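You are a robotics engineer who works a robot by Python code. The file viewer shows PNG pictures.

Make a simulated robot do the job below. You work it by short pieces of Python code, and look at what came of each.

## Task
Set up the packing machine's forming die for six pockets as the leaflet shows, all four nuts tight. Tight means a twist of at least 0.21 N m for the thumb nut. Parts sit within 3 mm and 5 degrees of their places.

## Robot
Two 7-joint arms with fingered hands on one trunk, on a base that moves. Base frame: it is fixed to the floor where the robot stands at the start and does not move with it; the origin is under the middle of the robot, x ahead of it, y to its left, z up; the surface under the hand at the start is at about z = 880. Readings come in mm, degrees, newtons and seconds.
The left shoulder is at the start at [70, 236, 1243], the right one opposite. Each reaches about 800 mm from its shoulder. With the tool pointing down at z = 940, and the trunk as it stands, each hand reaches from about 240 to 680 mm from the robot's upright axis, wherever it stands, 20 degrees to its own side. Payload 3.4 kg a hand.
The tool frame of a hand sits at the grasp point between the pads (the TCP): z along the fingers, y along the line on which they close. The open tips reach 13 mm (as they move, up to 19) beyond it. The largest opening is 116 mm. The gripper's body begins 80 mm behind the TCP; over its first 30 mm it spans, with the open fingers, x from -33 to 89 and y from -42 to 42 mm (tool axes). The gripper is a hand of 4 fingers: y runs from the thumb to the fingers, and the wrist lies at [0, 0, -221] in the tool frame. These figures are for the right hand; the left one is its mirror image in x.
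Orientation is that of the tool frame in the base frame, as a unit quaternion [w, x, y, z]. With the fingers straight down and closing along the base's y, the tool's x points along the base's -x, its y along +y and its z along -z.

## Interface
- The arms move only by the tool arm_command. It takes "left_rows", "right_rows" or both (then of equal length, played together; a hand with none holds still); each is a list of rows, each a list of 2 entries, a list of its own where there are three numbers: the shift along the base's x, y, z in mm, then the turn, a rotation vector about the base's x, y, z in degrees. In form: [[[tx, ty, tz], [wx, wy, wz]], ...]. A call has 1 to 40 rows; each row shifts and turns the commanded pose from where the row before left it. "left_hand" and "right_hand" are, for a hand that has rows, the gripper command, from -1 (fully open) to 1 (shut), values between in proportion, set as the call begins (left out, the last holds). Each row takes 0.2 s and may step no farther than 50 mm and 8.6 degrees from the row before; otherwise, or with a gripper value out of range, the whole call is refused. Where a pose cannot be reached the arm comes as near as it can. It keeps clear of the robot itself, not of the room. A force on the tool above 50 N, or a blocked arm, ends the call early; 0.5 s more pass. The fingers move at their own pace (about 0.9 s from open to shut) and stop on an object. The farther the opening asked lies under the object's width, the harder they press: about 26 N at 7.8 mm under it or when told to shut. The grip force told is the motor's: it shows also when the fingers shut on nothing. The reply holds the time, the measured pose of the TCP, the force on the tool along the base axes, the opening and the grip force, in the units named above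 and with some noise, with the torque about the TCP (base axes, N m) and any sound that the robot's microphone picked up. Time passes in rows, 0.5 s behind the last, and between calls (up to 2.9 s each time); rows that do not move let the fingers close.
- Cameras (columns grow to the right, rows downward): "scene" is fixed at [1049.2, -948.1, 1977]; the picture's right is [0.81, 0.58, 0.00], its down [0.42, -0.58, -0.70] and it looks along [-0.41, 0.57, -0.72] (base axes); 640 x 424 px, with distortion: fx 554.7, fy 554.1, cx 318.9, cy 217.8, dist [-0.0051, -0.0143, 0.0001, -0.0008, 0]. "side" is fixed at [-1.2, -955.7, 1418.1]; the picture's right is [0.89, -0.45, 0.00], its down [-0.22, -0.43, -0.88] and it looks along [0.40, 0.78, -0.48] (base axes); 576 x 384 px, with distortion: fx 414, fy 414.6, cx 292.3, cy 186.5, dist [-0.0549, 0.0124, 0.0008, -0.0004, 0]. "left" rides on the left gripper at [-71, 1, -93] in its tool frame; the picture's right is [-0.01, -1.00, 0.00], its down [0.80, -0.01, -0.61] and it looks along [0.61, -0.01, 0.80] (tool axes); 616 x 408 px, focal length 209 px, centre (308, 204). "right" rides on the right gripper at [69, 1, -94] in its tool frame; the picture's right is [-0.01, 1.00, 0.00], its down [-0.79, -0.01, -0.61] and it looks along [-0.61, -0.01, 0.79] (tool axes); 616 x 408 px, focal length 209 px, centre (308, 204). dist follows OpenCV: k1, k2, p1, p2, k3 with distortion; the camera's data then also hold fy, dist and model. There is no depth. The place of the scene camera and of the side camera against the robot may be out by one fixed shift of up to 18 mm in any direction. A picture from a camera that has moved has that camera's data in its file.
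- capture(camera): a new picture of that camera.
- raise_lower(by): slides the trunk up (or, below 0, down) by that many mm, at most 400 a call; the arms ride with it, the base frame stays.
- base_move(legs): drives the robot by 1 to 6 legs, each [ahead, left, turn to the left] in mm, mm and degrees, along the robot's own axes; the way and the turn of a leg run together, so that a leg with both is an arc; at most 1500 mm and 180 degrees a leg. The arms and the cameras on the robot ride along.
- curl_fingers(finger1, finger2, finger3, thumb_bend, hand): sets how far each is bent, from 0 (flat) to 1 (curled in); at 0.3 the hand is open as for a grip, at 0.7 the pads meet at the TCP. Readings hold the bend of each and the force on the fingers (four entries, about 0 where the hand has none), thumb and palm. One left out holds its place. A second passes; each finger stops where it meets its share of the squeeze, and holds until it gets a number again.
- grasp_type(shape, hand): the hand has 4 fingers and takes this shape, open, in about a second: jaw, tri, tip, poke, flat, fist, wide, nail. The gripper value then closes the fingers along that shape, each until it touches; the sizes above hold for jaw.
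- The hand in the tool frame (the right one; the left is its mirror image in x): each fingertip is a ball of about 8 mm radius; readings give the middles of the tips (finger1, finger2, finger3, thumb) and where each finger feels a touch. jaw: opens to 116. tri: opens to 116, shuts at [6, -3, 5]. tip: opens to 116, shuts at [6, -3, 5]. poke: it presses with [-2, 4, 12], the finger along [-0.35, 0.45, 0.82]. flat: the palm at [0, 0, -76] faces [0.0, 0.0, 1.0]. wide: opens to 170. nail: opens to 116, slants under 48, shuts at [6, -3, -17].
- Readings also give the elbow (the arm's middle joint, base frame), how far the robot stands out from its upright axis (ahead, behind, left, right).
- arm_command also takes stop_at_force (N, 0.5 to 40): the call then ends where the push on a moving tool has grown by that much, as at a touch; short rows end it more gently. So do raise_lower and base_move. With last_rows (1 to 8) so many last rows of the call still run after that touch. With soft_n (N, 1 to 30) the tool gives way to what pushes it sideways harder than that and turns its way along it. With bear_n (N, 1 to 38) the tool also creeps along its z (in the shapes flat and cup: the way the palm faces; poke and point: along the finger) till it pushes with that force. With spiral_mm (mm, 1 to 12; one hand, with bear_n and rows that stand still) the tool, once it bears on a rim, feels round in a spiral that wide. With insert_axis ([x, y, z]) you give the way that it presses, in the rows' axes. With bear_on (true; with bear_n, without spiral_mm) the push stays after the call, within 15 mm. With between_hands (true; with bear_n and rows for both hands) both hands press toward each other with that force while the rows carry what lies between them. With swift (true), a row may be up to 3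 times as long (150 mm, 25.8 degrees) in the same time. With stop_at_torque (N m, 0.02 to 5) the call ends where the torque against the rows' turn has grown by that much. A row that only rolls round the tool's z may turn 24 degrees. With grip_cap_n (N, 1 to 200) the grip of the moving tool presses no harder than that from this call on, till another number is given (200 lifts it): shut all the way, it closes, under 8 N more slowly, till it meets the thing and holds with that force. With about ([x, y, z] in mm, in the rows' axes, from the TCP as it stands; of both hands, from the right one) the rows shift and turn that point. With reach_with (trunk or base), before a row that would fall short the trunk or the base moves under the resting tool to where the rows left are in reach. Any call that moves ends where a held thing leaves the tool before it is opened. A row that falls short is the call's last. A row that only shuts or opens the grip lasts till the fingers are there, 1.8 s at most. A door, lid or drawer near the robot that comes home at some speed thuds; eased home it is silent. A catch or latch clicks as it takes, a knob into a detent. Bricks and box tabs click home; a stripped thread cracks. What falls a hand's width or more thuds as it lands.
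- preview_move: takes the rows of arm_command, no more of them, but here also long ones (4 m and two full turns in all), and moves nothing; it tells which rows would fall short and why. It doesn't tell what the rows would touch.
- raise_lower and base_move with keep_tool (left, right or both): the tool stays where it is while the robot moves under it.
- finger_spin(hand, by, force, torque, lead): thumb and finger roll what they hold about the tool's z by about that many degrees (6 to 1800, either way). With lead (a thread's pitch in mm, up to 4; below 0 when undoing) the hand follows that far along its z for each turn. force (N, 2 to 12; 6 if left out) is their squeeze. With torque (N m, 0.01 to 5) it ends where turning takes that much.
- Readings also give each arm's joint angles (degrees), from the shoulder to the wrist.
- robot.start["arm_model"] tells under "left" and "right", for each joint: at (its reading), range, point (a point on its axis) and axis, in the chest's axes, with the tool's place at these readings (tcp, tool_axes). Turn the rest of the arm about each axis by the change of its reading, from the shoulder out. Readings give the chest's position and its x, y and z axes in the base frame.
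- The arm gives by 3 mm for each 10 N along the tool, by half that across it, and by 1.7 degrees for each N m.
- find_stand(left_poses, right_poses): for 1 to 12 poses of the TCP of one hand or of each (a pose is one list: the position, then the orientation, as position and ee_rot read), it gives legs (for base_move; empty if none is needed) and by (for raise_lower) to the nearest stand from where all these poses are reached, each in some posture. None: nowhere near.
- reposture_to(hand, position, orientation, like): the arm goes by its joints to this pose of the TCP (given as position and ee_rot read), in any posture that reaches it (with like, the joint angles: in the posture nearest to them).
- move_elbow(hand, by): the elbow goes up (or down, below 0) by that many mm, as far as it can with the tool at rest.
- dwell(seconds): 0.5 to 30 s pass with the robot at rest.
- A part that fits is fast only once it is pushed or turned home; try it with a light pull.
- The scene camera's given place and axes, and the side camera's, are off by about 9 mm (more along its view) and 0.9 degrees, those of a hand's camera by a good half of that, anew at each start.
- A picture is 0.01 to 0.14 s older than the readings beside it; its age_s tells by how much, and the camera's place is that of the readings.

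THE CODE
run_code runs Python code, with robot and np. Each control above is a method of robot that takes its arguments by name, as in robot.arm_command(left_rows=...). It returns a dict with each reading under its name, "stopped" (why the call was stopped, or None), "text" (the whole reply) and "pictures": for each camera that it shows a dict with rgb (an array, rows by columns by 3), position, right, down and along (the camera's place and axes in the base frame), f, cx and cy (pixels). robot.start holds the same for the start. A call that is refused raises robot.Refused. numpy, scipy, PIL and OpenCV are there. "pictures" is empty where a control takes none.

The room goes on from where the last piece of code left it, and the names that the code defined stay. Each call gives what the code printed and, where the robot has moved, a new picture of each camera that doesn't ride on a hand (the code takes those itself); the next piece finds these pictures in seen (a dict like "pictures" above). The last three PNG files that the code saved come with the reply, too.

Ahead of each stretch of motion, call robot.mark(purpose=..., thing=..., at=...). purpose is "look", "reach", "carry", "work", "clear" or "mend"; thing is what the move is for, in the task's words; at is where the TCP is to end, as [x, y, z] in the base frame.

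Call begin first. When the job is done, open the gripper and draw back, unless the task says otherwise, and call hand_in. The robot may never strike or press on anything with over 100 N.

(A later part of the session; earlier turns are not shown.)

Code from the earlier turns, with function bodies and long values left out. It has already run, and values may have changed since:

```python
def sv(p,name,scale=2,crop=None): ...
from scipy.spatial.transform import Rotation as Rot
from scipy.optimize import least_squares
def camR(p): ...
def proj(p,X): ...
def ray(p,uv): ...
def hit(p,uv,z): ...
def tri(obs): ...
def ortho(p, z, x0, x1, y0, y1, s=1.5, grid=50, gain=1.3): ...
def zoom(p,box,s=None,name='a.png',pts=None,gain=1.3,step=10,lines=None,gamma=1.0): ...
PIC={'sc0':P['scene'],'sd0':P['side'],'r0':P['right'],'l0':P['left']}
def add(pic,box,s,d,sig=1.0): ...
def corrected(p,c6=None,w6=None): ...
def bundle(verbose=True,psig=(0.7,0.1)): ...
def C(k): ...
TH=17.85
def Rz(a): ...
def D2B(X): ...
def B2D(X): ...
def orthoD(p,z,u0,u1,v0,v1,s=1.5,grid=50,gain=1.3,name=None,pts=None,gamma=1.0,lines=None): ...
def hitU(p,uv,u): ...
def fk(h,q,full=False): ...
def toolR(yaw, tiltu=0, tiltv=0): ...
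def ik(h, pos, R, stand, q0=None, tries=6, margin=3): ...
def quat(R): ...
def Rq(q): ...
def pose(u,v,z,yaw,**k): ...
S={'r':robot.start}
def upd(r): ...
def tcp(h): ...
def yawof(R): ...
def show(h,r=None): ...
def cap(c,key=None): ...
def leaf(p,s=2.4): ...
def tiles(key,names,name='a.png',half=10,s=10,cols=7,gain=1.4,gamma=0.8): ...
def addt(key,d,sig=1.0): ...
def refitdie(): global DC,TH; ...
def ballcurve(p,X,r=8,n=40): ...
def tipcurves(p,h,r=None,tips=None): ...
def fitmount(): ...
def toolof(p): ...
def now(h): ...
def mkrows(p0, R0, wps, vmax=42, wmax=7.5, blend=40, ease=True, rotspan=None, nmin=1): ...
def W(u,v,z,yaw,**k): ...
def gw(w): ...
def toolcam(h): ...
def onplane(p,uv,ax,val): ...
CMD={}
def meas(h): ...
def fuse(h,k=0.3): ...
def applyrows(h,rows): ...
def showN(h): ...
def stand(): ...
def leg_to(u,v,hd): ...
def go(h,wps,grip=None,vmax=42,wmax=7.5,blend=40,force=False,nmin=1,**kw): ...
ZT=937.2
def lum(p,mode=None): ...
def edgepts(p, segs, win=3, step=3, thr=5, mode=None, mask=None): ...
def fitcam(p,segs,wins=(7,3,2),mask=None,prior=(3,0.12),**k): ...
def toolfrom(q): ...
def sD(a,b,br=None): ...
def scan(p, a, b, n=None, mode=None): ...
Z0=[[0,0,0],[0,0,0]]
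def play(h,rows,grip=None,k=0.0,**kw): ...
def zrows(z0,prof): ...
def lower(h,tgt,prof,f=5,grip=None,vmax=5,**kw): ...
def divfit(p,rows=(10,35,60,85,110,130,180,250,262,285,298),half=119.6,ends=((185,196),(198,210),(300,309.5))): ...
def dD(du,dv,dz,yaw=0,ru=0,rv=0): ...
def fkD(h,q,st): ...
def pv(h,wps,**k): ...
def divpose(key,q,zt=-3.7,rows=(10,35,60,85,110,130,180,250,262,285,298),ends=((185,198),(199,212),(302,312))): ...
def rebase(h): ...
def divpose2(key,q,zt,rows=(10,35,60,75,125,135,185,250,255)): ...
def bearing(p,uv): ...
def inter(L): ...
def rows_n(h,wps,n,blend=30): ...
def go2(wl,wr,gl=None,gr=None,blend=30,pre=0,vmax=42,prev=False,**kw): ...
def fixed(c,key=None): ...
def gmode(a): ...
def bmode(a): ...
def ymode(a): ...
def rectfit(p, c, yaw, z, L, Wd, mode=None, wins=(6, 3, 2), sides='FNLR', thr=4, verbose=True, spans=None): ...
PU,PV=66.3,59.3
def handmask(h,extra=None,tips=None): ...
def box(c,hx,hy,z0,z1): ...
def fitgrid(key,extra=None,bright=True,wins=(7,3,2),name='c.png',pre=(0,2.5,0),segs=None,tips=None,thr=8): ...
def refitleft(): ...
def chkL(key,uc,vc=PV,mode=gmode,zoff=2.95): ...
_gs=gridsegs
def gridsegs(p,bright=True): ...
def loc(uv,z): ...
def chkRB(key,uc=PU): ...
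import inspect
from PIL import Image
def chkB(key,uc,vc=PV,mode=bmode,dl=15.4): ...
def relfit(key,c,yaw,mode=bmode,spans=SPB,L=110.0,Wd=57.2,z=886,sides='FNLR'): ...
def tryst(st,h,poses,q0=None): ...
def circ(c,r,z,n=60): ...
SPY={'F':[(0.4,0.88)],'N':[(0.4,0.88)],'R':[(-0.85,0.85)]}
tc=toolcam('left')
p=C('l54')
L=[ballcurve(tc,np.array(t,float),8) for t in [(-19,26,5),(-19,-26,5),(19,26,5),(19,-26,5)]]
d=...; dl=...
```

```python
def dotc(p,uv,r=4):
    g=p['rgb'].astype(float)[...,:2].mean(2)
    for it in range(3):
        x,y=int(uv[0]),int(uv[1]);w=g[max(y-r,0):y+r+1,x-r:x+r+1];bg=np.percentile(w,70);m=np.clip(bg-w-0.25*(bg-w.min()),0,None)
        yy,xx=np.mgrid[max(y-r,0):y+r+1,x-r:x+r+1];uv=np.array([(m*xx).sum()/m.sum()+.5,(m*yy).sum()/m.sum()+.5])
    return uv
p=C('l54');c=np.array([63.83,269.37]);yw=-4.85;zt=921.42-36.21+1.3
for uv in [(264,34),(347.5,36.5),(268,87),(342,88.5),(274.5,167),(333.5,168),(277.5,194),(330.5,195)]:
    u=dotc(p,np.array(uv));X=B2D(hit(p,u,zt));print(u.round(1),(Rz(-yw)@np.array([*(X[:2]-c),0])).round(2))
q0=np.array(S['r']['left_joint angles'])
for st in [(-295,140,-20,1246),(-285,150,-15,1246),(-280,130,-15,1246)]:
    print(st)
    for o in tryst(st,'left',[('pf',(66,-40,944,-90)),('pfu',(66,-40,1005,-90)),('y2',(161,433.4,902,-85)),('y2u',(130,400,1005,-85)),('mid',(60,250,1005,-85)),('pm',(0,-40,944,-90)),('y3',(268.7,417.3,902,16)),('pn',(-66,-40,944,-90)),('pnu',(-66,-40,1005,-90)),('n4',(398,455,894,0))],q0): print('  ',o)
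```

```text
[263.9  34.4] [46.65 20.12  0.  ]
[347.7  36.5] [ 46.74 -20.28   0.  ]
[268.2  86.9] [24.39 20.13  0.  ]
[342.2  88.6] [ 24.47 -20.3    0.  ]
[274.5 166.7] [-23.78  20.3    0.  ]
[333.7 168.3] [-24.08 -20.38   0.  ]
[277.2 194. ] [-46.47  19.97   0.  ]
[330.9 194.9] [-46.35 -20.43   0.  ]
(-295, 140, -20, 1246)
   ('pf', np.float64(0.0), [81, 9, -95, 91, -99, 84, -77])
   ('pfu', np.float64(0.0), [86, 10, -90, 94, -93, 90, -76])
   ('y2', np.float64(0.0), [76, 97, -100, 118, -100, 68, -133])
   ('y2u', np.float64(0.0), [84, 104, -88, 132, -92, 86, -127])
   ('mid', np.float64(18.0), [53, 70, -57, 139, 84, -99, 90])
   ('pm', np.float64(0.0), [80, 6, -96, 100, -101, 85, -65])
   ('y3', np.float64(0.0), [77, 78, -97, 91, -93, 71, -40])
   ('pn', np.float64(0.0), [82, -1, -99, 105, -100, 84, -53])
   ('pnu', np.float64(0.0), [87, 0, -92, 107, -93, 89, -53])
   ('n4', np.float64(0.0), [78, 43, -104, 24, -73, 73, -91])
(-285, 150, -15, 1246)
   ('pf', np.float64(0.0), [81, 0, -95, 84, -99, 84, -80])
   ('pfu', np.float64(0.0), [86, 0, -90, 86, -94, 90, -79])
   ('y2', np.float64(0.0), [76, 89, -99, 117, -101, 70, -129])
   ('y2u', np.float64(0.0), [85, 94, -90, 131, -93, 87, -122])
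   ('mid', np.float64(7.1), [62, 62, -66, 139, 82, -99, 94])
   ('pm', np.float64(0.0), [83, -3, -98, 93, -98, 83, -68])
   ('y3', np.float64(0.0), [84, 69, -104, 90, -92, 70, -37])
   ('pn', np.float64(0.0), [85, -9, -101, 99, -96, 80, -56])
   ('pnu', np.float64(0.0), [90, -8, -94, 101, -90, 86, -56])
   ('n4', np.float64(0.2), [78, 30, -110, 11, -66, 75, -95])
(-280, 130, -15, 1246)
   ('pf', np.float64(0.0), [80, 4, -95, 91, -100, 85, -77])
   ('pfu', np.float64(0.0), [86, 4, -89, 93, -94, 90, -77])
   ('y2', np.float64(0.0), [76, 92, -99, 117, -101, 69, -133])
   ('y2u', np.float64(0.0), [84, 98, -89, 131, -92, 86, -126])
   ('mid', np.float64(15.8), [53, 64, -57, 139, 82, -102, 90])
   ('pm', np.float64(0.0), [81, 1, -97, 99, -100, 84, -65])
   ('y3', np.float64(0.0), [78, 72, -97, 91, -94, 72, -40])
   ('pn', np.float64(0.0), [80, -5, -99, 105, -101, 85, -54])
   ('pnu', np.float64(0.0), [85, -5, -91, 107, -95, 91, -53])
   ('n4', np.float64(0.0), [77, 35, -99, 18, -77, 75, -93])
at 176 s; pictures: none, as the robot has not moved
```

```python
DOTS=np.array([[46.6,20.2],[46.6,-20.2],[24.2,20.2],[24.2,-20.2],[-24.2,20.2],[-24.2,-20.2]])
def inhand(key,guess=(-18.2,0,15.1),show=False):
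    # pose of the yellow plate's top face in my tool frame from its vent holes
    tc=toolcam('left');tc['rgb']=PIC[key]['rgb']
    def P(x): return (Rot.from_rotvec(np.radians(x[3:])).as_matrix()@np.c_[-DOTS[:,0],DOTS[:,1],np.zeros(6)].T).T+x[:3]
    x=np.array([*guess,0,0,0.]);U=np.array([dotc(tc,u,5 if i<4 else 3) for i,u in enumerate(proj(tc,P(x)))])
    s=least_squares(lambda x:(proj(tc,P(x))-U).ravel(),x);print('in hand',s.x.round(2),'rms',np.sqrt((s.fun**2).mean()).round(2));return s.x
inhand('l55');inhand('l56')
robot.mark(purpose='carry',thing='yellow insert to the far right pocket',at=D2B([66.3,-41,945]).round(0).tolist())
go('left',[W(45.6,270.7,935,-4.8),W(25,235,1000,-22),W(5,170,1006,-40)],blend=25,vmax=36)
cap('left','l57');x=inhand('l57')
if np.abs(x[3:]).max()<3:
    L=leg_to(-292,140,-20);print(L)
    r=upd(robot.base_move(legs=[L]));print(r['stopped'],stand())
    for h in('left','right'): fuse(h,1);showN(h)
    cap('left','l58');x=inhand('l58')
    Image.fromarray(np.clip((PIC['l58']['rgb']/255.)**0.7*300,0,255).astype(np.uint8)).resize((1232,816)).save('b.png')
```

```text
in hand [-18.15   0.61  14.52  -2.96   1.41   0.21] rms 0.37
in hand [-18.28   0.09  15.26  -0.08   0.12  -0.28] rms 0.12
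left t 177.7 D [   5.   168.5 1005.5] est [   5.   169.5 1005.9] yaw/tilt [-40.04  -0.18   0.14] F [-0.4 -0.2 -1.6] T [0.03 0.05 0.  ] w 18.8 g 17.4 q [87, 20, -90, 104, -93, 90, -76] stop None
in hand [-18.6    0.08  15.45  -0.05   0.12  -0.81] rms 0.12
[67.1, 171.2, -49.76]
None (np.float64(-294.62543536675844), np.float64(138.75801486445795), np.float64(-20.2831673563709), np.float64(1245.2))
left t 180.5 D [  80.1    0.8 1006.8] est [  80.1    0.8 1006.8] yaw/tilt [-90.01  -0.    -0.02] F [-0.1  0.3 -2.1] T [0.03 0.02 0.  ] w 18.9 g 16.4 q [87, 20, -90, 104, -93, 90, -76] stop None
right t 180.5 D [ -95.6 -358.7 1021.6] est [ -95.6 -358.7 1021.6] yaw/tilt [69.8   0.53  0.14] F [-0.2 -0.2 -0.3] T [-0.01  0.   -0.03] w 16.6 g 0.0 q [56, 97, -58, 123, -88, 86, 27] stop None
in hand [-18.73   0.19  15.51   0.06  -0.07  -0.72] rms 0.1
at 181 s; pictures: scene, side, b.png
```

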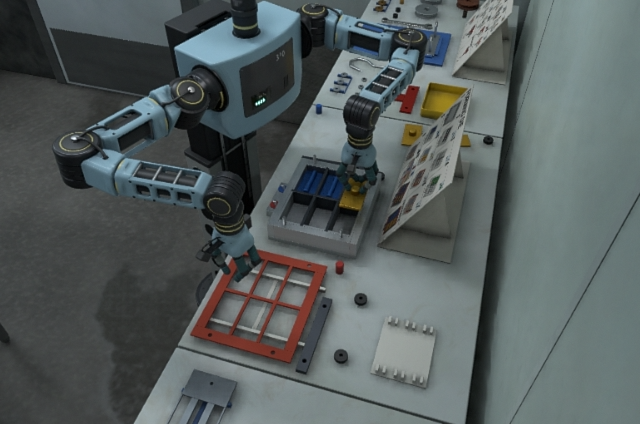

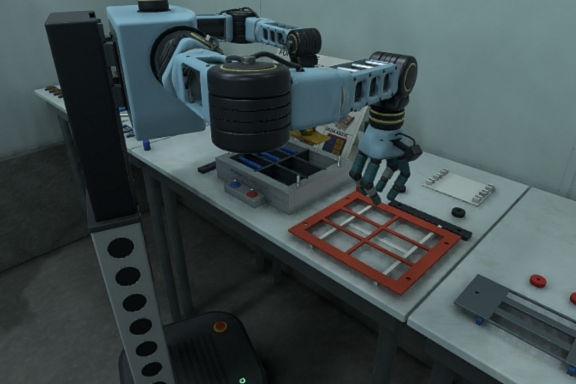

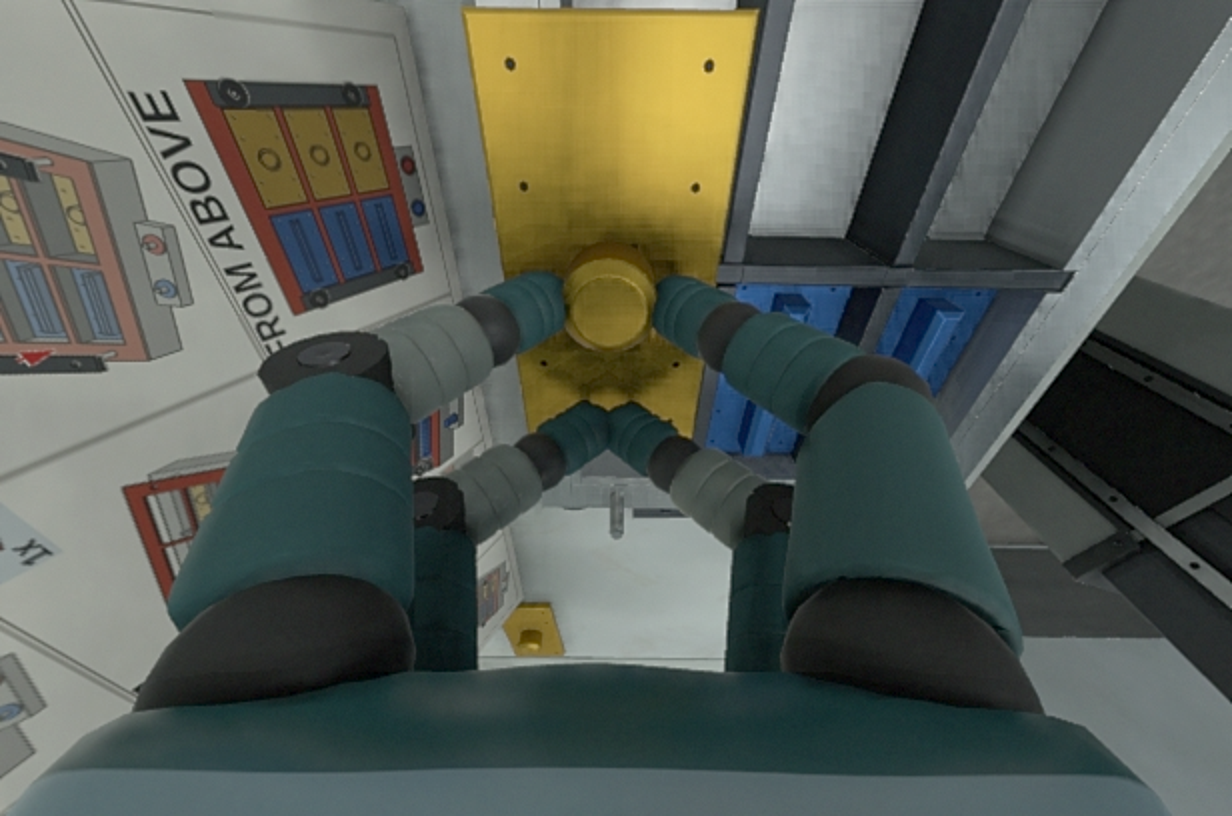

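```python
def chkY(key,uc,pre=(0,0,0),name='c.png',new=True,wins=(7,3,2)):
    if new: cap('left',key)
    x=inhand(key,(-18.6,0.1,15.4))
    q,tp,tR=fitgrid(key,box((x[0],x[1]),56,29.5,12,23),pre=pre,name=name,wins=wins)
    c=B2D(tp+tR@x[:3]);Rp=tR@Rot.from_rotvec(np.radians(x[3:])).as_matrix()
    print('plate top centre',c.round(2),'yaw/tilt',yawof(Rp).round(2),'reading',B2D(toolof(PIC[key])[0]).round(1),'cam',B2D(q['position']).round(1))
    return q,c,yawof(Rp),B2D(tp)
q,c,yw,tp=chkY('l58',PU,new=False,wins=(9,4,2))
```

```text
in hand [-18.73   0.19  15.51   0.06  -0.07  -0.72] rms 0.1
cam shift (die axes) [-0.93 -5.85 -1.01] [-0.11 -0.25 -0.04] res {0: (42, 0.2), 1: (4, -0.1), 5: (36, -0.3), 7: (37, 0.1), 14: (2, 0.0)}
tool [  79.65   -5.25 1005.7 ] [-90.05   0.25  -0.14]
plate top centre [ 79.89 -24.02 990.24] yaw/tilt [-89.33   0.19  -0.21] reading [  80.1    0.8 1006.8] cam [  78.4  -66.3 1100.3]
at 181 s; pictures: c.png
```

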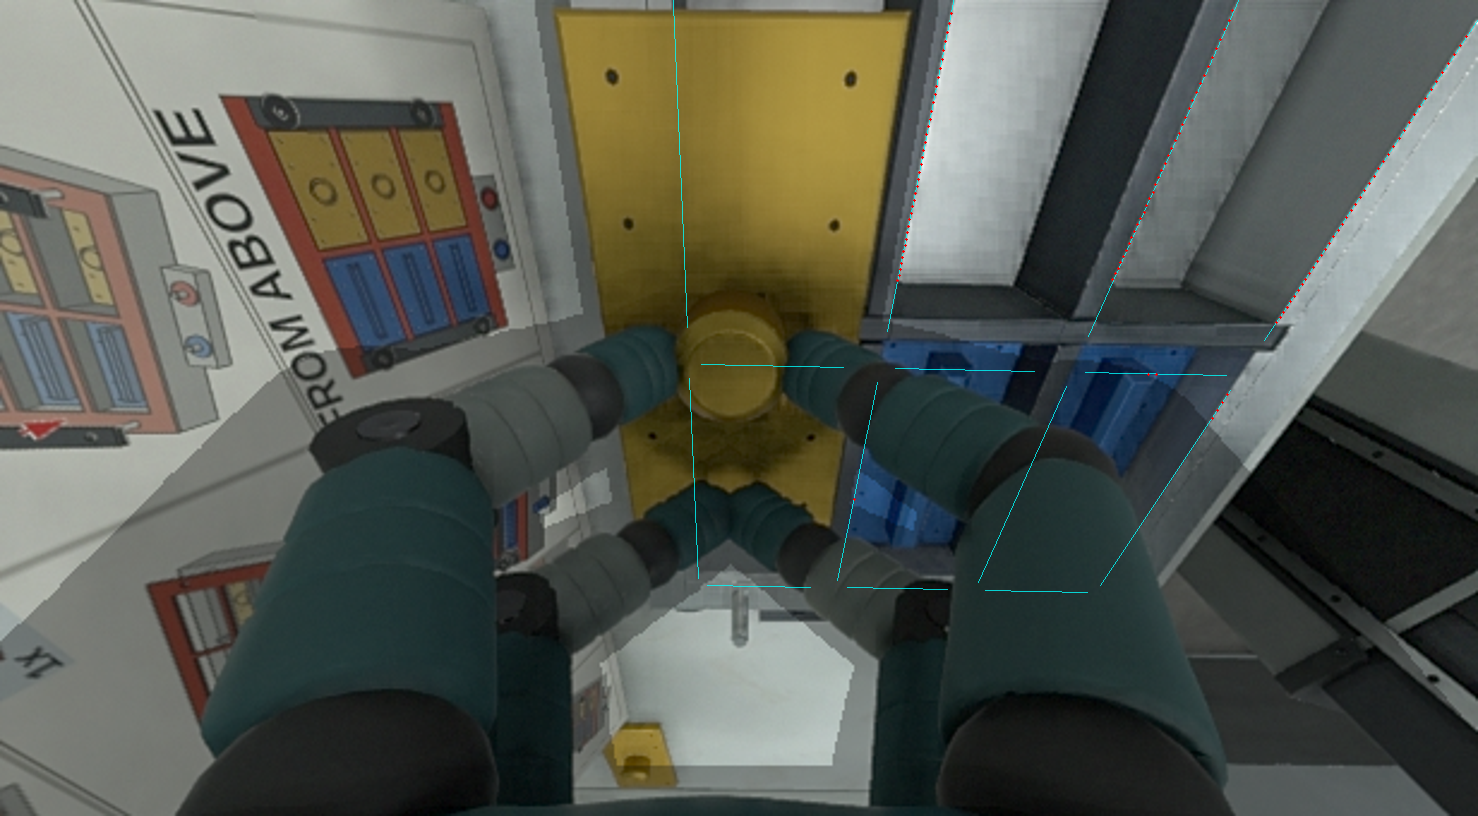

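```python
p=C('l58');orthoD(p,ZT,-125,60,-100,60,6,grid=10,name='a.png',gamma=0.6)
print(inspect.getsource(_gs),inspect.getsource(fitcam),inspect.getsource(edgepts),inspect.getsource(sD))
```

```text
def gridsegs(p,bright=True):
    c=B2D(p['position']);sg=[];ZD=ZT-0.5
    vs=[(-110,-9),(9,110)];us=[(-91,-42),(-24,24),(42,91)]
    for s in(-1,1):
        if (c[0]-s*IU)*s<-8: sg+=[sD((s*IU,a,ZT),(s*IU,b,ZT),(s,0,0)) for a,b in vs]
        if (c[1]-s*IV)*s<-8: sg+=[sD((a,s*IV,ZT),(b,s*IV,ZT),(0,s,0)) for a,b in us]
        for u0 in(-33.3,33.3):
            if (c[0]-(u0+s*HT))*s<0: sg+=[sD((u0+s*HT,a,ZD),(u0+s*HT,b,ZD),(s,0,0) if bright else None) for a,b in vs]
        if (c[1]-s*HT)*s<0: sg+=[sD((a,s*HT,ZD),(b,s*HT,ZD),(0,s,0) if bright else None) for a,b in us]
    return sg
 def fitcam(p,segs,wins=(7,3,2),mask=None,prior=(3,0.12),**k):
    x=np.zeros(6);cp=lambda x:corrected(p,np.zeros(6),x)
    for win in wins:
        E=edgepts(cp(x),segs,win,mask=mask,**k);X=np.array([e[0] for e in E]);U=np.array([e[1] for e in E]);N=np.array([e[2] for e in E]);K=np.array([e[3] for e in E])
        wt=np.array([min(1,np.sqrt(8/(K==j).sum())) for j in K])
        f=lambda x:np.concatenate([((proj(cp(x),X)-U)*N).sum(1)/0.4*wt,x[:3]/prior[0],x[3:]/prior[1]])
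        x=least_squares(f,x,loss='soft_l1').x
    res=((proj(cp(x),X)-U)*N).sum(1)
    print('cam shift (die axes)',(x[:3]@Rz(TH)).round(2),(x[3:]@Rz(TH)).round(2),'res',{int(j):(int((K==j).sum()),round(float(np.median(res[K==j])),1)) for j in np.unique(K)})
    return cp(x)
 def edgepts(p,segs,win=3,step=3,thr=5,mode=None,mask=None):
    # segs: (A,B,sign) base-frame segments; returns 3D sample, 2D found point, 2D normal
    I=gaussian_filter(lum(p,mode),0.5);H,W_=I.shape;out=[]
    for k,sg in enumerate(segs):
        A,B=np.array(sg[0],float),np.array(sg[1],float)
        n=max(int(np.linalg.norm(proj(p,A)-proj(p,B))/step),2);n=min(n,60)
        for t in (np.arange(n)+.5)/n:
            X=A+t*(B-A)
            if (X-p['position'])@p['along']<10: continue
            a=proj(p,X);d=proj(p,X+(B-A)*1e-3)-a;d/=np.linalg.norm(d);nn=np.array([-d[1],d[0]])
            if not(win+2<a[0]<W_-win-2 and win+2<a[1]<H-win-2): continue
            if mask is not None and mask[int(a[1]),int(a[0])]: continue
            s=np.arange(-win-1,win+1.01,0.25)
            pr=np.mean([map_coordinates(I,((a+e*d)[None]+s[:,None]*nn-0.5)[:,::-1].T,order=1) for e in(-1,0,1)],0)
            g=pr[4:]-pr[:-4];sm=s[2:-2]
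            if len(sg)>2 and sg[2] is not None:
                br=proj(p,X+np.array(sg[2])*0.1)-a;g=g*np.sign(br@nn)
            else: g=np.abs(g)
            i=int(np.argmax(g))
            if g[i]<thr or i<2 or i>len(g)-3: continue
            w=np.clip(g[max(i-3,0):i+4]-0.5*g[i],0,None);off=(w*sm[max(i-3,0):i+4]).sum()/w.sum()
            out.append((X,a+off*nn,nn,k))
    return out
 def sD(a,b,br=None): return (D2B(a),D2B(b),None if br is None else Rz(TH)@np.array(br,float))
at 181 s; pictures: a.png
```

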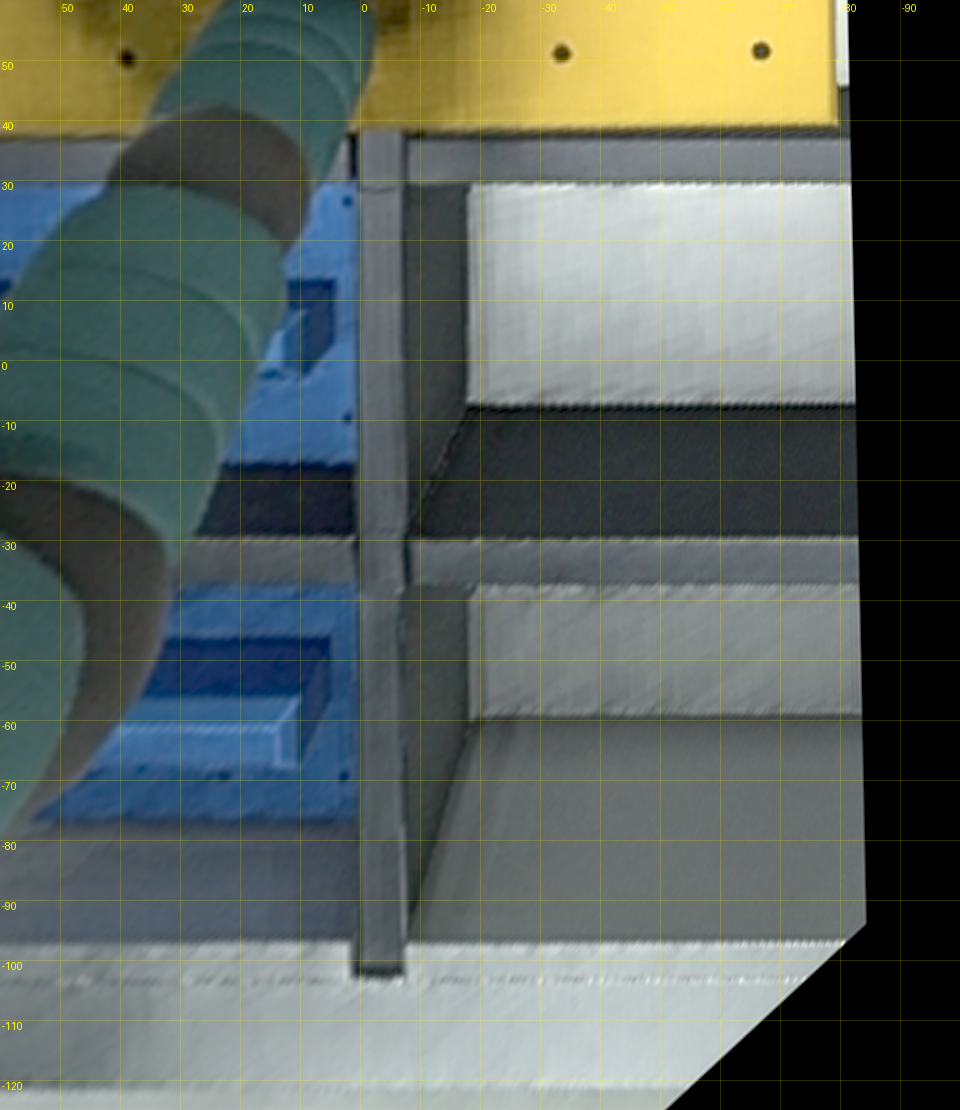

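```python
p0=B2D(CMD['left'][0])
go('left',[W(p0[0]-13.6,p0[1]-44.5,990,-90.7),W(p0[0]-13.6,p0[1]-44.5,968,-90.7)],blend=15)
def segsY(p):
    sg=_gs(p,True);out=[]
    for s in sg:
        a,b=B2D(s[0]),B2D(s[1])
        if abs(a[1]-b[1])<1 and abs(a[1])<10: out.append((s[0],s[1],None))
        elif abs(a[1]-b[1])>1 and a[1]>0: pass
        else: out.append(s)
    return out
def chkY(key,uc,pre=(0,3,0),name='c.png',new=True,wins=(5,3,2)):
    if new: cap('left',key)
    x=inhand(key,(-18.6,0.1,15.4))
    q,tp,tR=fitgrid(key,box((x[0],x[1]),55,28.6,13,22),pre=pre,name=name,wins=wins,segs=segsY(C(key)))
    c=B2D(tp+tR@x[:3]);Rp=tR@Rot.from_rotvec(np.radians(x[3:])).as_matrix()
    print('plate top centre',c.round(2),'yaw/tilt',yawof(Rp).round(2),'reading',B2D(toolof(PIC[key])[0]).round(1),'cam',B2D(q['position']).round(1))
    orthoD(q,ZT,uc-50,uc+50,-122,-85,11,grid=5,name='a.png',gamma=0.6,gain=1.3)
    return q,c,yawof(Rp),B2D(tp)
q,c,yw,tp=chkY('l59',PU)
```

```text
left t 182.0 D [ 67.1 -43.9 967.5] est [ 66.7 -43.8 967.8] yaw/tilt [-90.6    0.12   0.03] F [-0.   0.6 -1.3] T [ 0.03 -0.02 -0.02] w 18.9 g 16.0 q [84, 10, -93, 94, -97, 86, -76] stop None
in hand [-18.78   0.25  15.41   0.39  -0.13  -0.77] rms 0.11
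cam shift (die axes) [-0.42  0.94 -0.68] [-0.15  0.    0.04] res {0: (43, 0.1), 1: (19, 0.1), 2: (36, -0.1), 4: (16, -0.2), 5: (30, 0.1), 8: (3, -0.2), 9: (14, 0.1)}
tool [ 66.61 -40.24 966.65] [-90.56   0.12  -0.12]
plate top centre [ 66.71 -59.05 951.28] yaw/tilt [-89.8   -0.27  -0.25] reading [ 67.1 -43.9 967.5] cam [  65.  -101.3 1061.3]
at 182 s; pictures: scene, side, c.png, a.png
```

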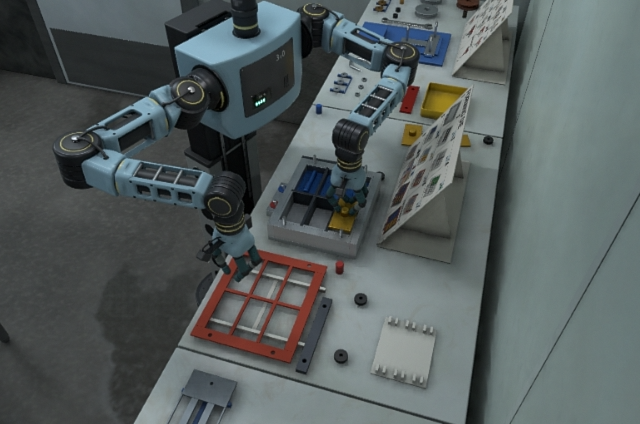

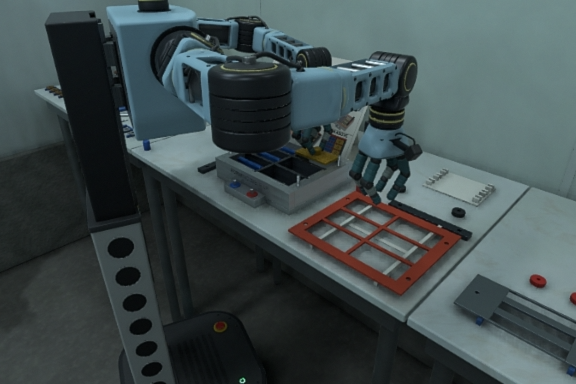

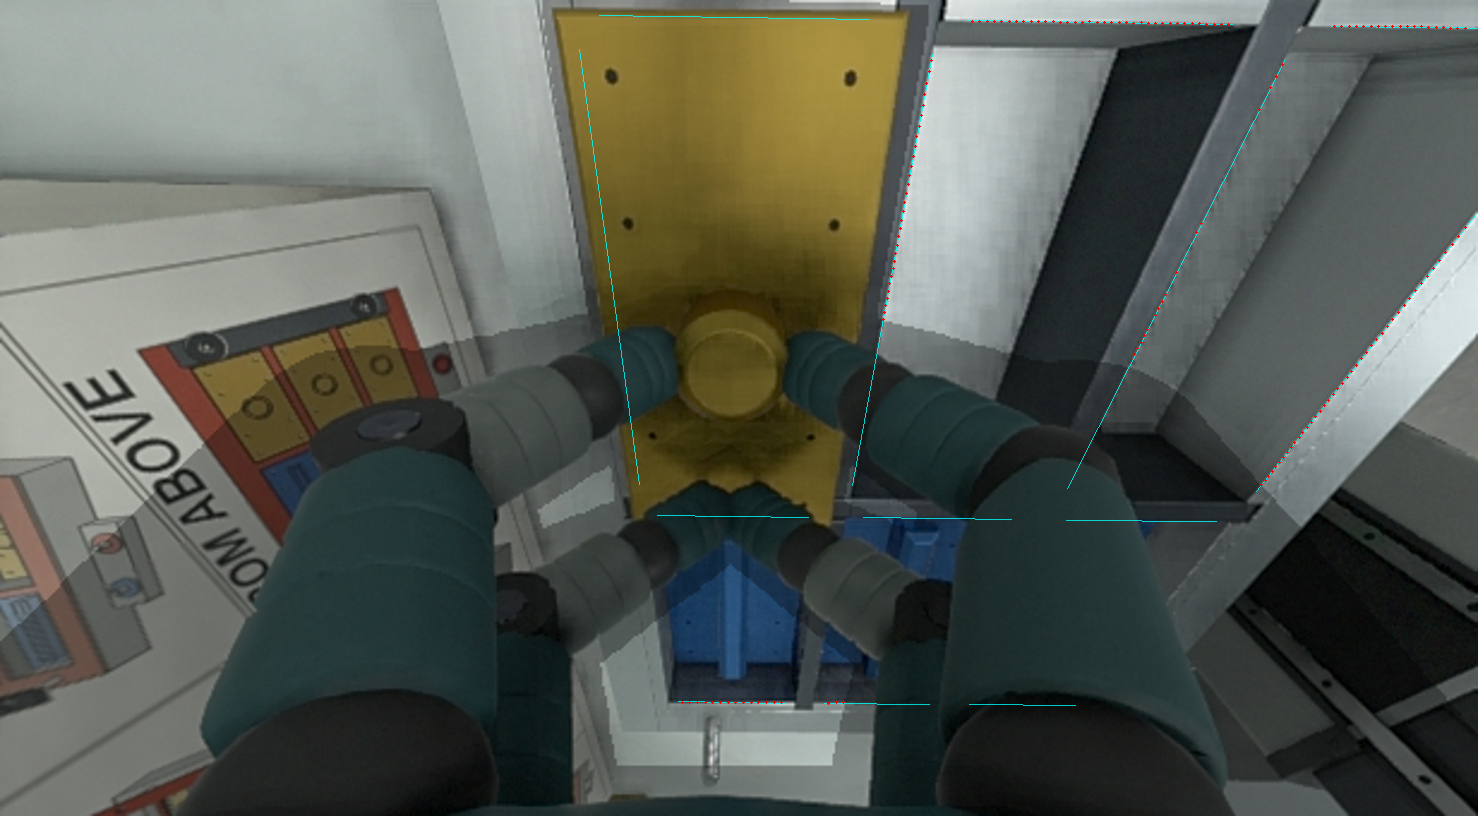

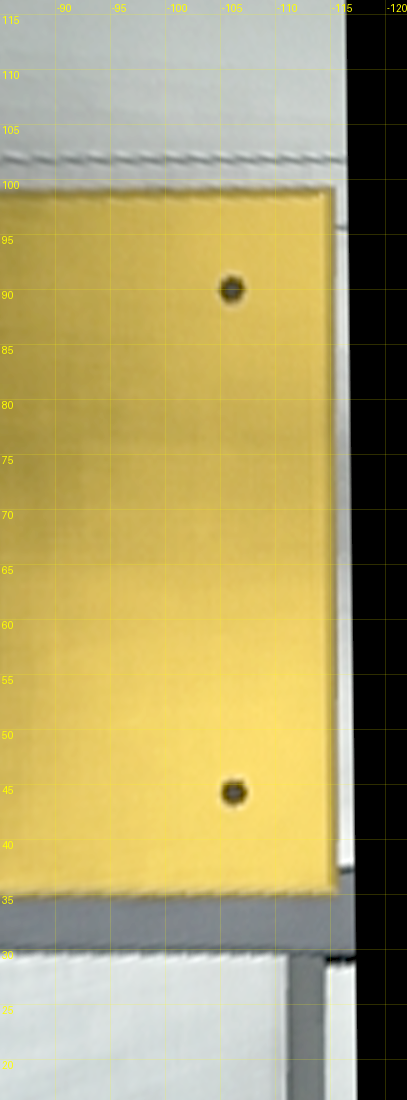

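```python
play('left',[dD(-0.4,-0.1,-2,-0.15),dD(0,0,-2)]+zrows(962.6,[(957,1.0),(944,2.6)]),stop_at_force=2.5)
q,c,yw,tp=chkY('l60',PU,pre=(-0.4,3.9,-0.7))
print(S['r']['left_finger forces'])
```

```text
left t 185.3 D [ 67.6 -44.  944.5] est [ 66.3 -43.9 945.3] yaw/tilt [-90.55  -0.01   0.02] F [-0.5  0.4 -1.5] T [ 0.04  0.01 -0.03] w 18.9 g 15.8 q [82, 10, -95, 93, -99, 84, -76] stop None
in hand [-18.82   0.28  15.38   0.62   0.12  -0.45] rms 0.15
cam shift (die axes) [-0.32  0.84 -0.66] [0.   0.04 0.01] res {0: (25, 0.1), 4: (5, -0.3), 5: (27, 0.1), 6: (23, -0.1), 9: (16, 0.0)}
tool [ 66.82 -39.26 943.12] [-90.54  -0.05   0.02]
plate top centre [ 66.9  -58.08 927.73] yaw/tilt [-90.09  -0.67   0.15] reading [ 67.6 -44.  944.5] cam [  65.5 -100.6 1037.6]
[13.5, 0.0, 0.0, 0.0, 13.8, 0.1]
at 185 s; pictures: scene, side, c.png, a.png
```

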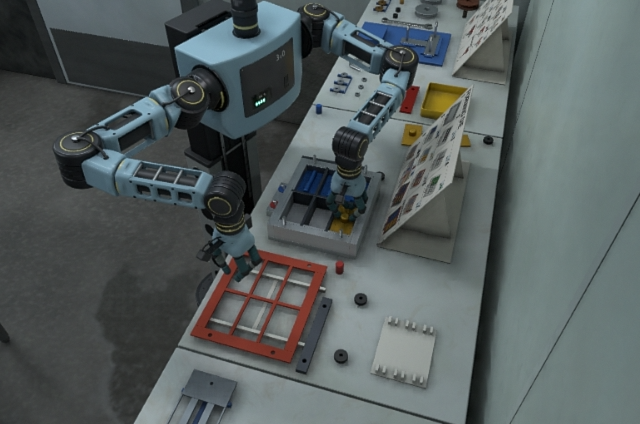

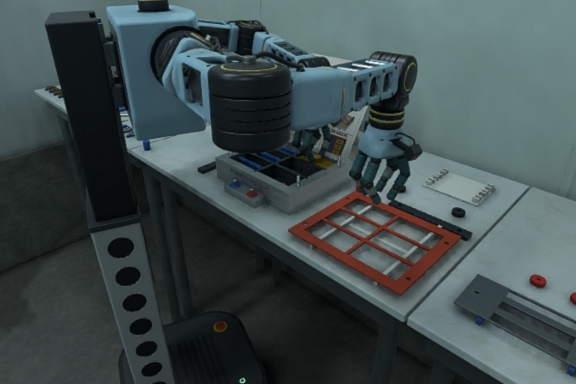

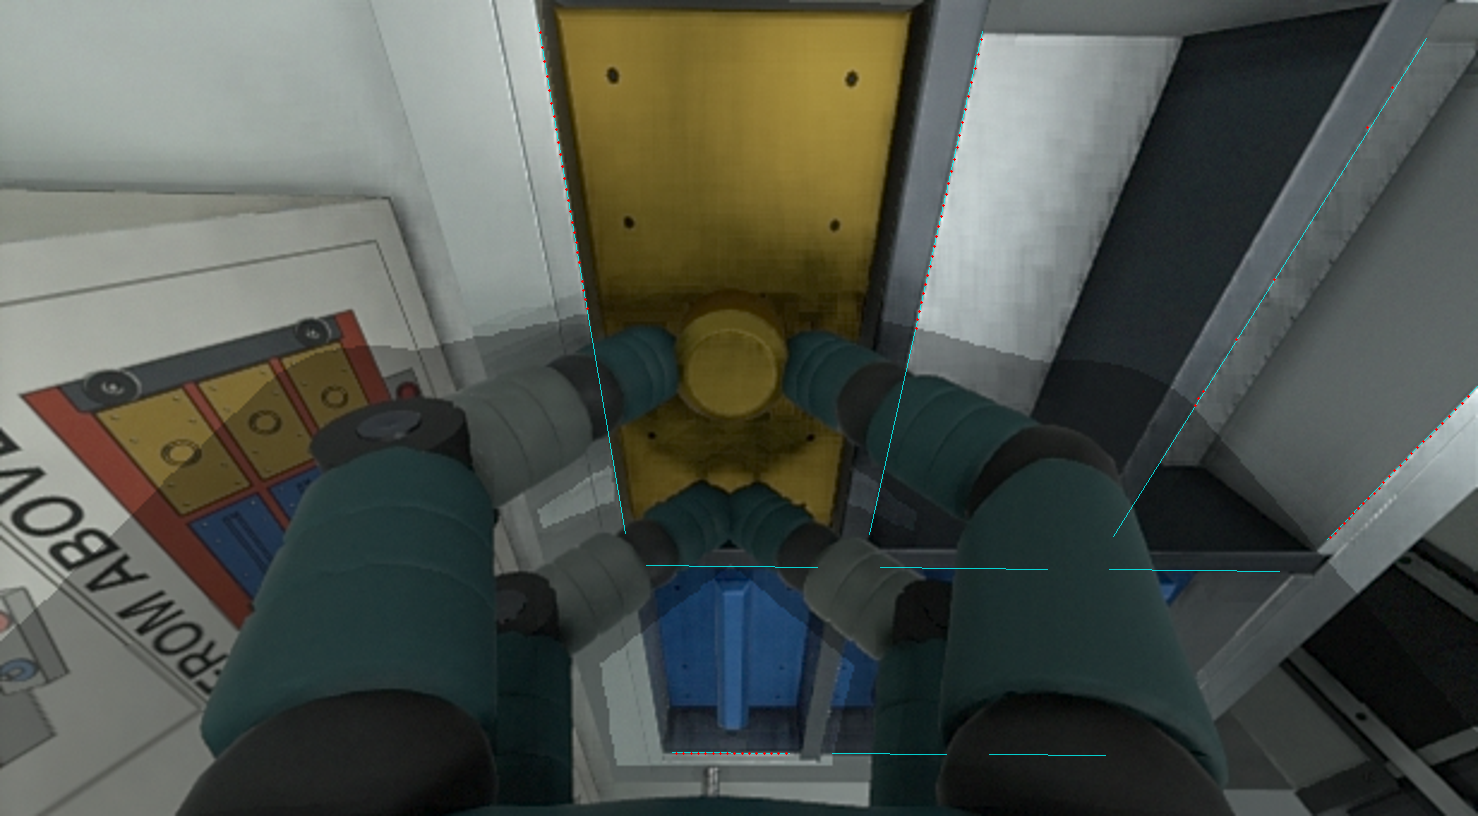

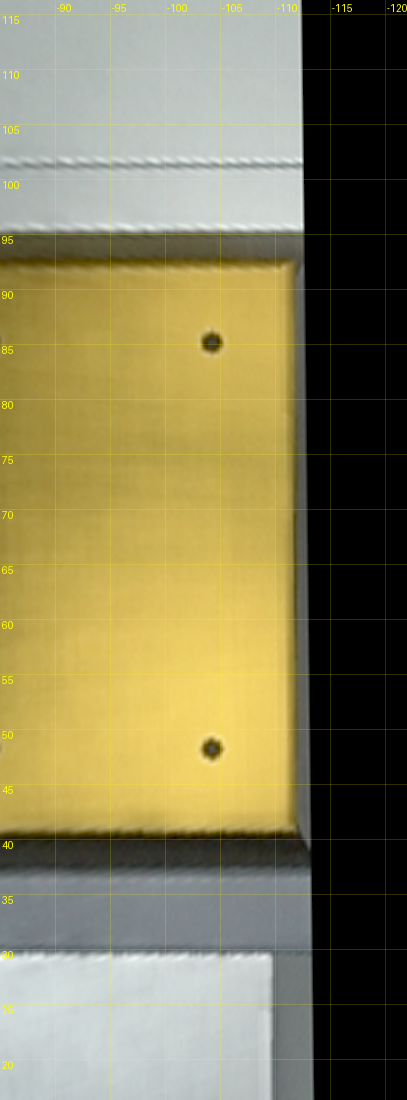

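```python
robot.mark(purpose='clear',thing='yellow insert',at=D2B([66.3,-43.9,970]).round(0).tolist())
play('left',[Z0,Z0,dD(0,0,10),dD(0,0,15)],grip=gw(26.5))
print([k for k in S['r'] if 'sound' in k or 'hear' in k], S['r']['text'][-300:])
def seat(key,uc,pre=(-0.4,3.9,-0.7)):
    cap('left',key);q,tp,tR=fitgrid(key,None,pre=pre,name=None,wins=(5,3,2),segs=segsY(C(key)))
    def P(x): return D2B((Rot.from_rotvec(np.radians(x[3:])).as_matrix()@np.c_[DOTS[:4,1],-DOTS[:4,0],np.zeros(4)].T).T+x[:3])
    x=np.array([uc,-PV,902,0,0,0.]);U=np.array([dotc(q,u,3) for u in proj(q,P(x))])
    s=least_squares(lambda x:np.concatenate([(proj(q,P(x))-U).ravel(),x[3:]*0.03]),x);print('seated plate top',s.x.round(2),'rms',np.sqrt((s.fun**2).mean()).round(2))
    zoom(q,(0,0,616,340),2.2,'b.png',step=0,gamma=0.7,pts=proj(q,P(x)))
seat('l61',PU)
```

```text
left t 187.3 D [ 67.3 -44.8 969.8] est [ 66.3 -43.9 970.3] yaw/tilt [-90.97  -0.12   0.11] F [-0.5  0.6  0. ] T [ 0.02 -0.01  0.  ] w 26.4 g 0.0 q [84, 10, -93, 94, -96, 86, -76] stop None
[] urn about the tool's z of: [90.0, -250.0]
trunk travel left (down, up): [-752.0, 188.0]
robot x, y, heading: [102.5, -12.5, -2.2]
stands out: [467.0, 263.0, 306.0, 577.0]
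chest position: [103.8, -11.2, 1245.2]
chest axes: [[0.9993, -0.0366, -0.0022], [0.0366, 0.9993, 0.0016], [0.0022, -0.0017, 1.0]]
cam shift (die axes) [-0.35  0.48 -0.68] [-0.03  0.   -0.07] res {0: (43, 0.2), 1: (20, 0.0), 2: (36, 0.1), 3: (37, -0.0), 4: (19, -0.5), 5: (29, 0.3), 6: (33, -0.2), 8: (5, -0.1), 9: (14, 0.0)}
tool [ 66.65 -40.48 968.38] [-91.04  -0.12   0.09]
seated plate top [ 65.92 -58.58 898.4   -1.29  -0.31  -0.08] rms 0.08
at 187 s; pictures: scene, side, b.png
```

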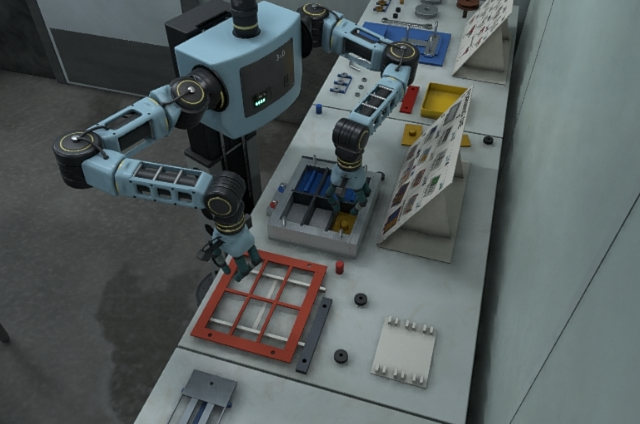

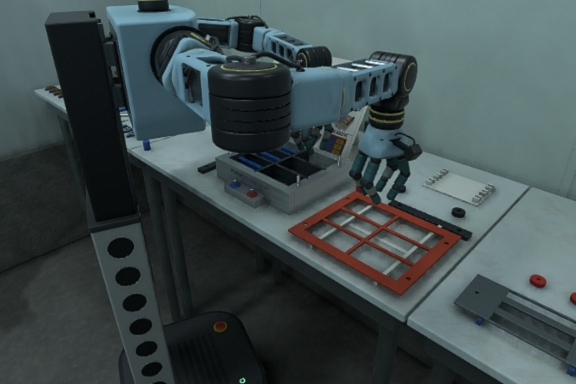

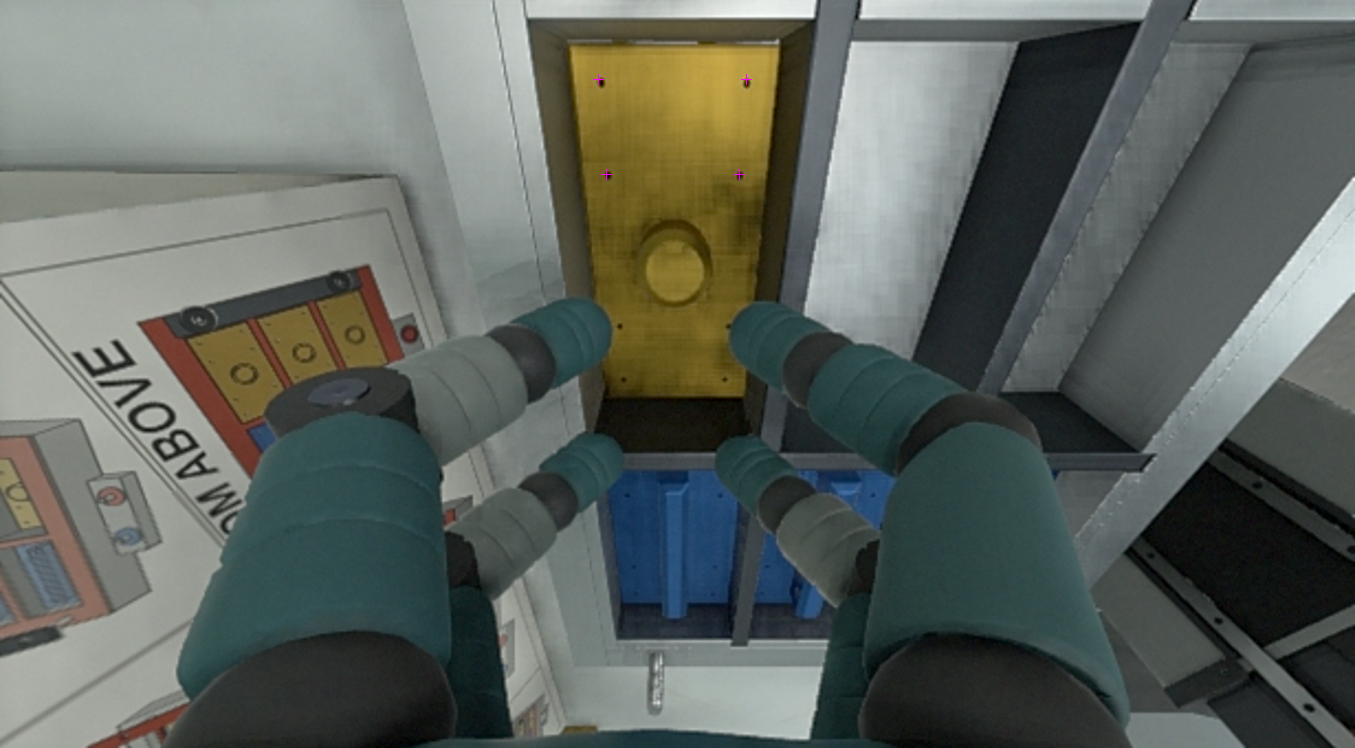

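```python
robot.mark(purpose='reach',thing='second yellow insert',at=D2B([161,431,902.5]).round(0).tolist())
go('left',[W(70,-35,1003,-90.5),W(135,250,1003,-87.5),W(158,425,985,-85.3),W(161,431,945,-85.3),W(161,431,922,-85.3)],grip=gw(36),blend=25)
cap('left','l62');Image.fromarray(np.clip((PIC['l62']['rgb']/255.)**0.7*300,0,255).astype(np.uint8)).resize((1232,816)).save('b.png')
d,dl,dy=relfit('l62',(162.5,412.5),-85.3,mode=ymode,spans=SPY)
```

```text
left t 191.7 D [162.2 432.4 919.7] est [161.4 431.4 921.3] yaw/tilt [-85.49  -0.14  -0.05] F [ 0.  -0.6  0.2] T [ 0.02  0.   -0.01] w 36.2 g 0.0 q [73, 100, -94, 120, -98, 71, -134] stop None
rect c [160.14 409.87] yaw -85.34 L,W [110.    57.16] {'F': 21, 'N': 21, 'L': 0, 'R': 21} rms 0.08
tool [162.2  432.36 919.71] [-85.49  -0.14  -0.05] rel [ -2.06 -22.48] dL 33.84 dyaw 0.14
at 192 s; pictures: scene, side, b.png
```

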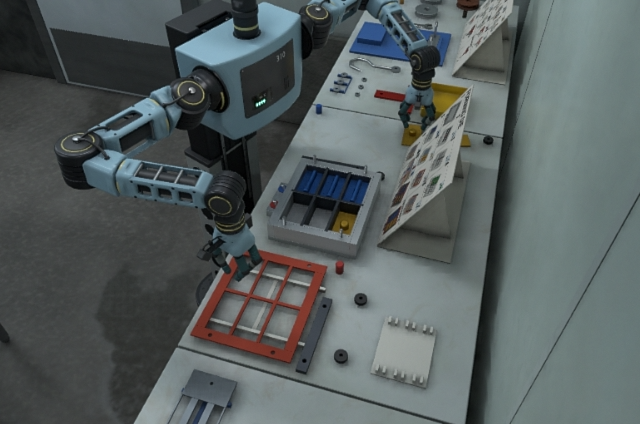

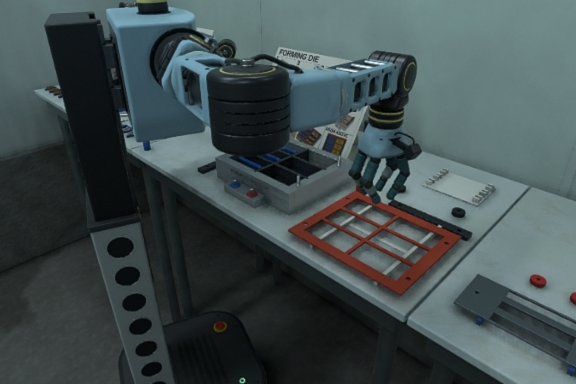

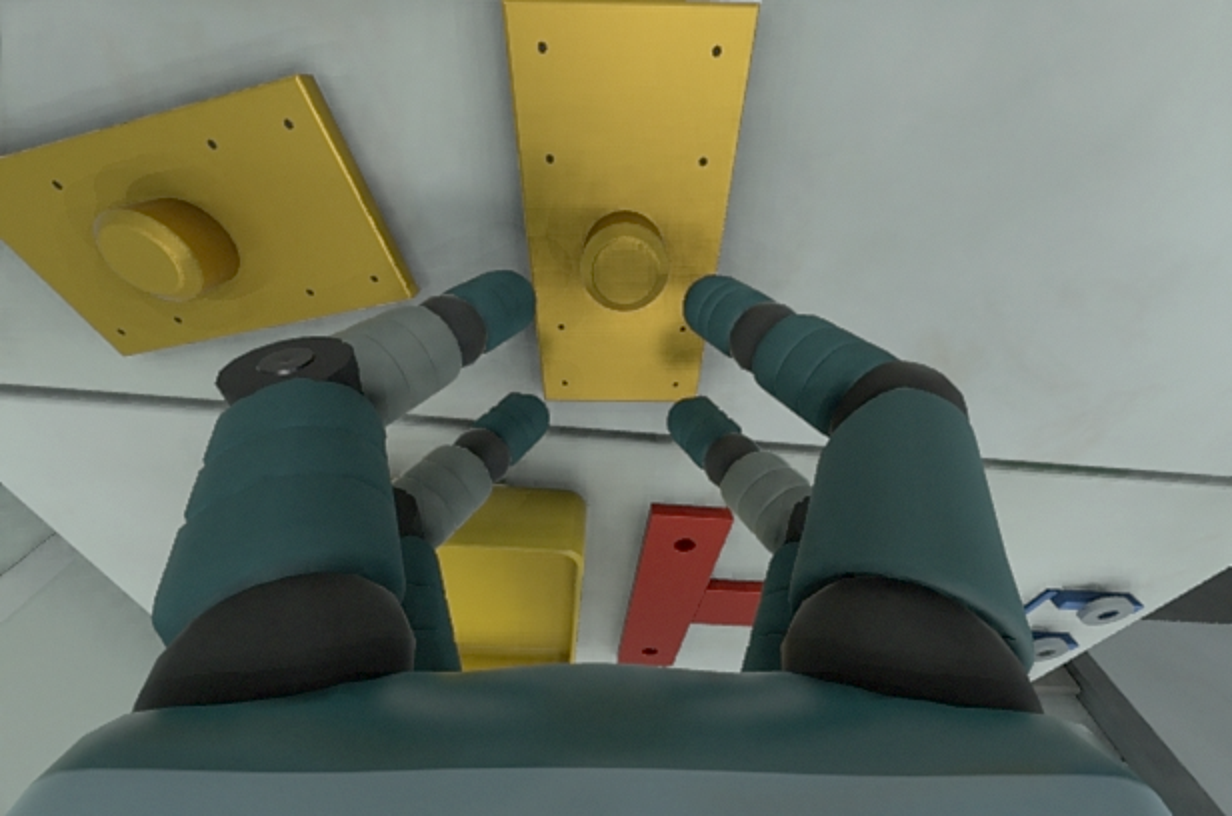

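```python
def flatfit(key,guess,yaw0=0):
    # plate lying flat: fit x,y,z,yaw in the tool frame
    tc=toolcam('left');tc['rgb']=PIC[key]['rgb']
    def P(x): return (Rz(x[3])@np.c_[-DOTS[:,0],DOTS[:,1],np.zeros(6)].T).T+x[:3]
    x=np.array([*guess,yaw0]);U=np.array([dotc(tc,u,4 if i<4 else 3) for i,u in enumerate(proj(tc,P(x)))])
    s=least_squares(lambda x:(proj(tc,P(x))-U).ravel(),x,loss='soft_l1',f_scale=0.3);print('flat',s.x.round(2),'res',np.abs(s.fun).max().round(2));return s.x
def pickY(key,d,dl,k2):
    tp,tR=toolof(PIC[key]);g=tR.T@(Rz(TH)@np.array([d[0],d[1],-(dl-1.3)]))
    x=flatfit(key,g);e=Rz(TH).T@(tR@(x[:3]-np.array([-18.3,0.1,15.3])));print('move',e.round(2))
    play('left',[dD(e[0],e[1],-2,-x[3]),dD(0,0,(e[2]+2)*0.6),dD(0,0,(e[2]+2)*0.4)])
    cap('left',k2);x=flatfit(k2,(-18.3,0.1,15.3))
    if abs(x[0]+18.3)<1.6 and abs(x[1])<2.5 and 13.8<x[2]<16.8:
        play('left',[Z0,Z0],grip=gw(12),grip_cap_n=16);print(S['r']['left_finger forces']);cap('left',k2+'g');return inhand(k2+'g')
x=pickY('l62',d,dl,'l63')
p=C('l62');x3=rectfit(p,(287,419),16,885.8,110,57.2,ymode,spans={'F':[(-0.88,0.3)],'N':[(-0.88,0.88)]})
```

```text
flat [-22.29  -3.86  33.07  -0.37] res 3.18
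move [ -3.68  -4.31 -17.76]
left t 192.7 D [159.3 427.9 902.5] est [157.7 427.1 903.6] yaw/tilt [-84.95  -0.04  -0.19] F [-1.   0.2  0.9] T [-0.    0.02  0.  ] w 36.2 g 0.0 q [71, 99, -96, 120, -100, 68, -132] stop None
flat [-17.81   0.56  15.84   0.23] res 0.56
left t 193.9 D [159.4 428.  902.1] est [157.7 427.1 903.6] yaw/tilt [-84.95  -0.01  -0.16] F [ 0.2 -0.1 -0.1] T [-0.   -0.01 -0.03] w 18.1 g 16.3 q [71, 99, -96, 120, -100, 68, -132] stop None
[14.7, 0.0, 0.0, 0.0, 14.7, 0.1]
in hand [-17.65   0.71  15.16   0.95   0.32   0.43] rms 0.12
rect c [286.99 419.28] yaw 16.91 L,W [110.38  57.34] {'F': 38, 'N': 43, 'L': 27, 'R': 36} rms 0.01
at 194 s; pictures: scene, side
```

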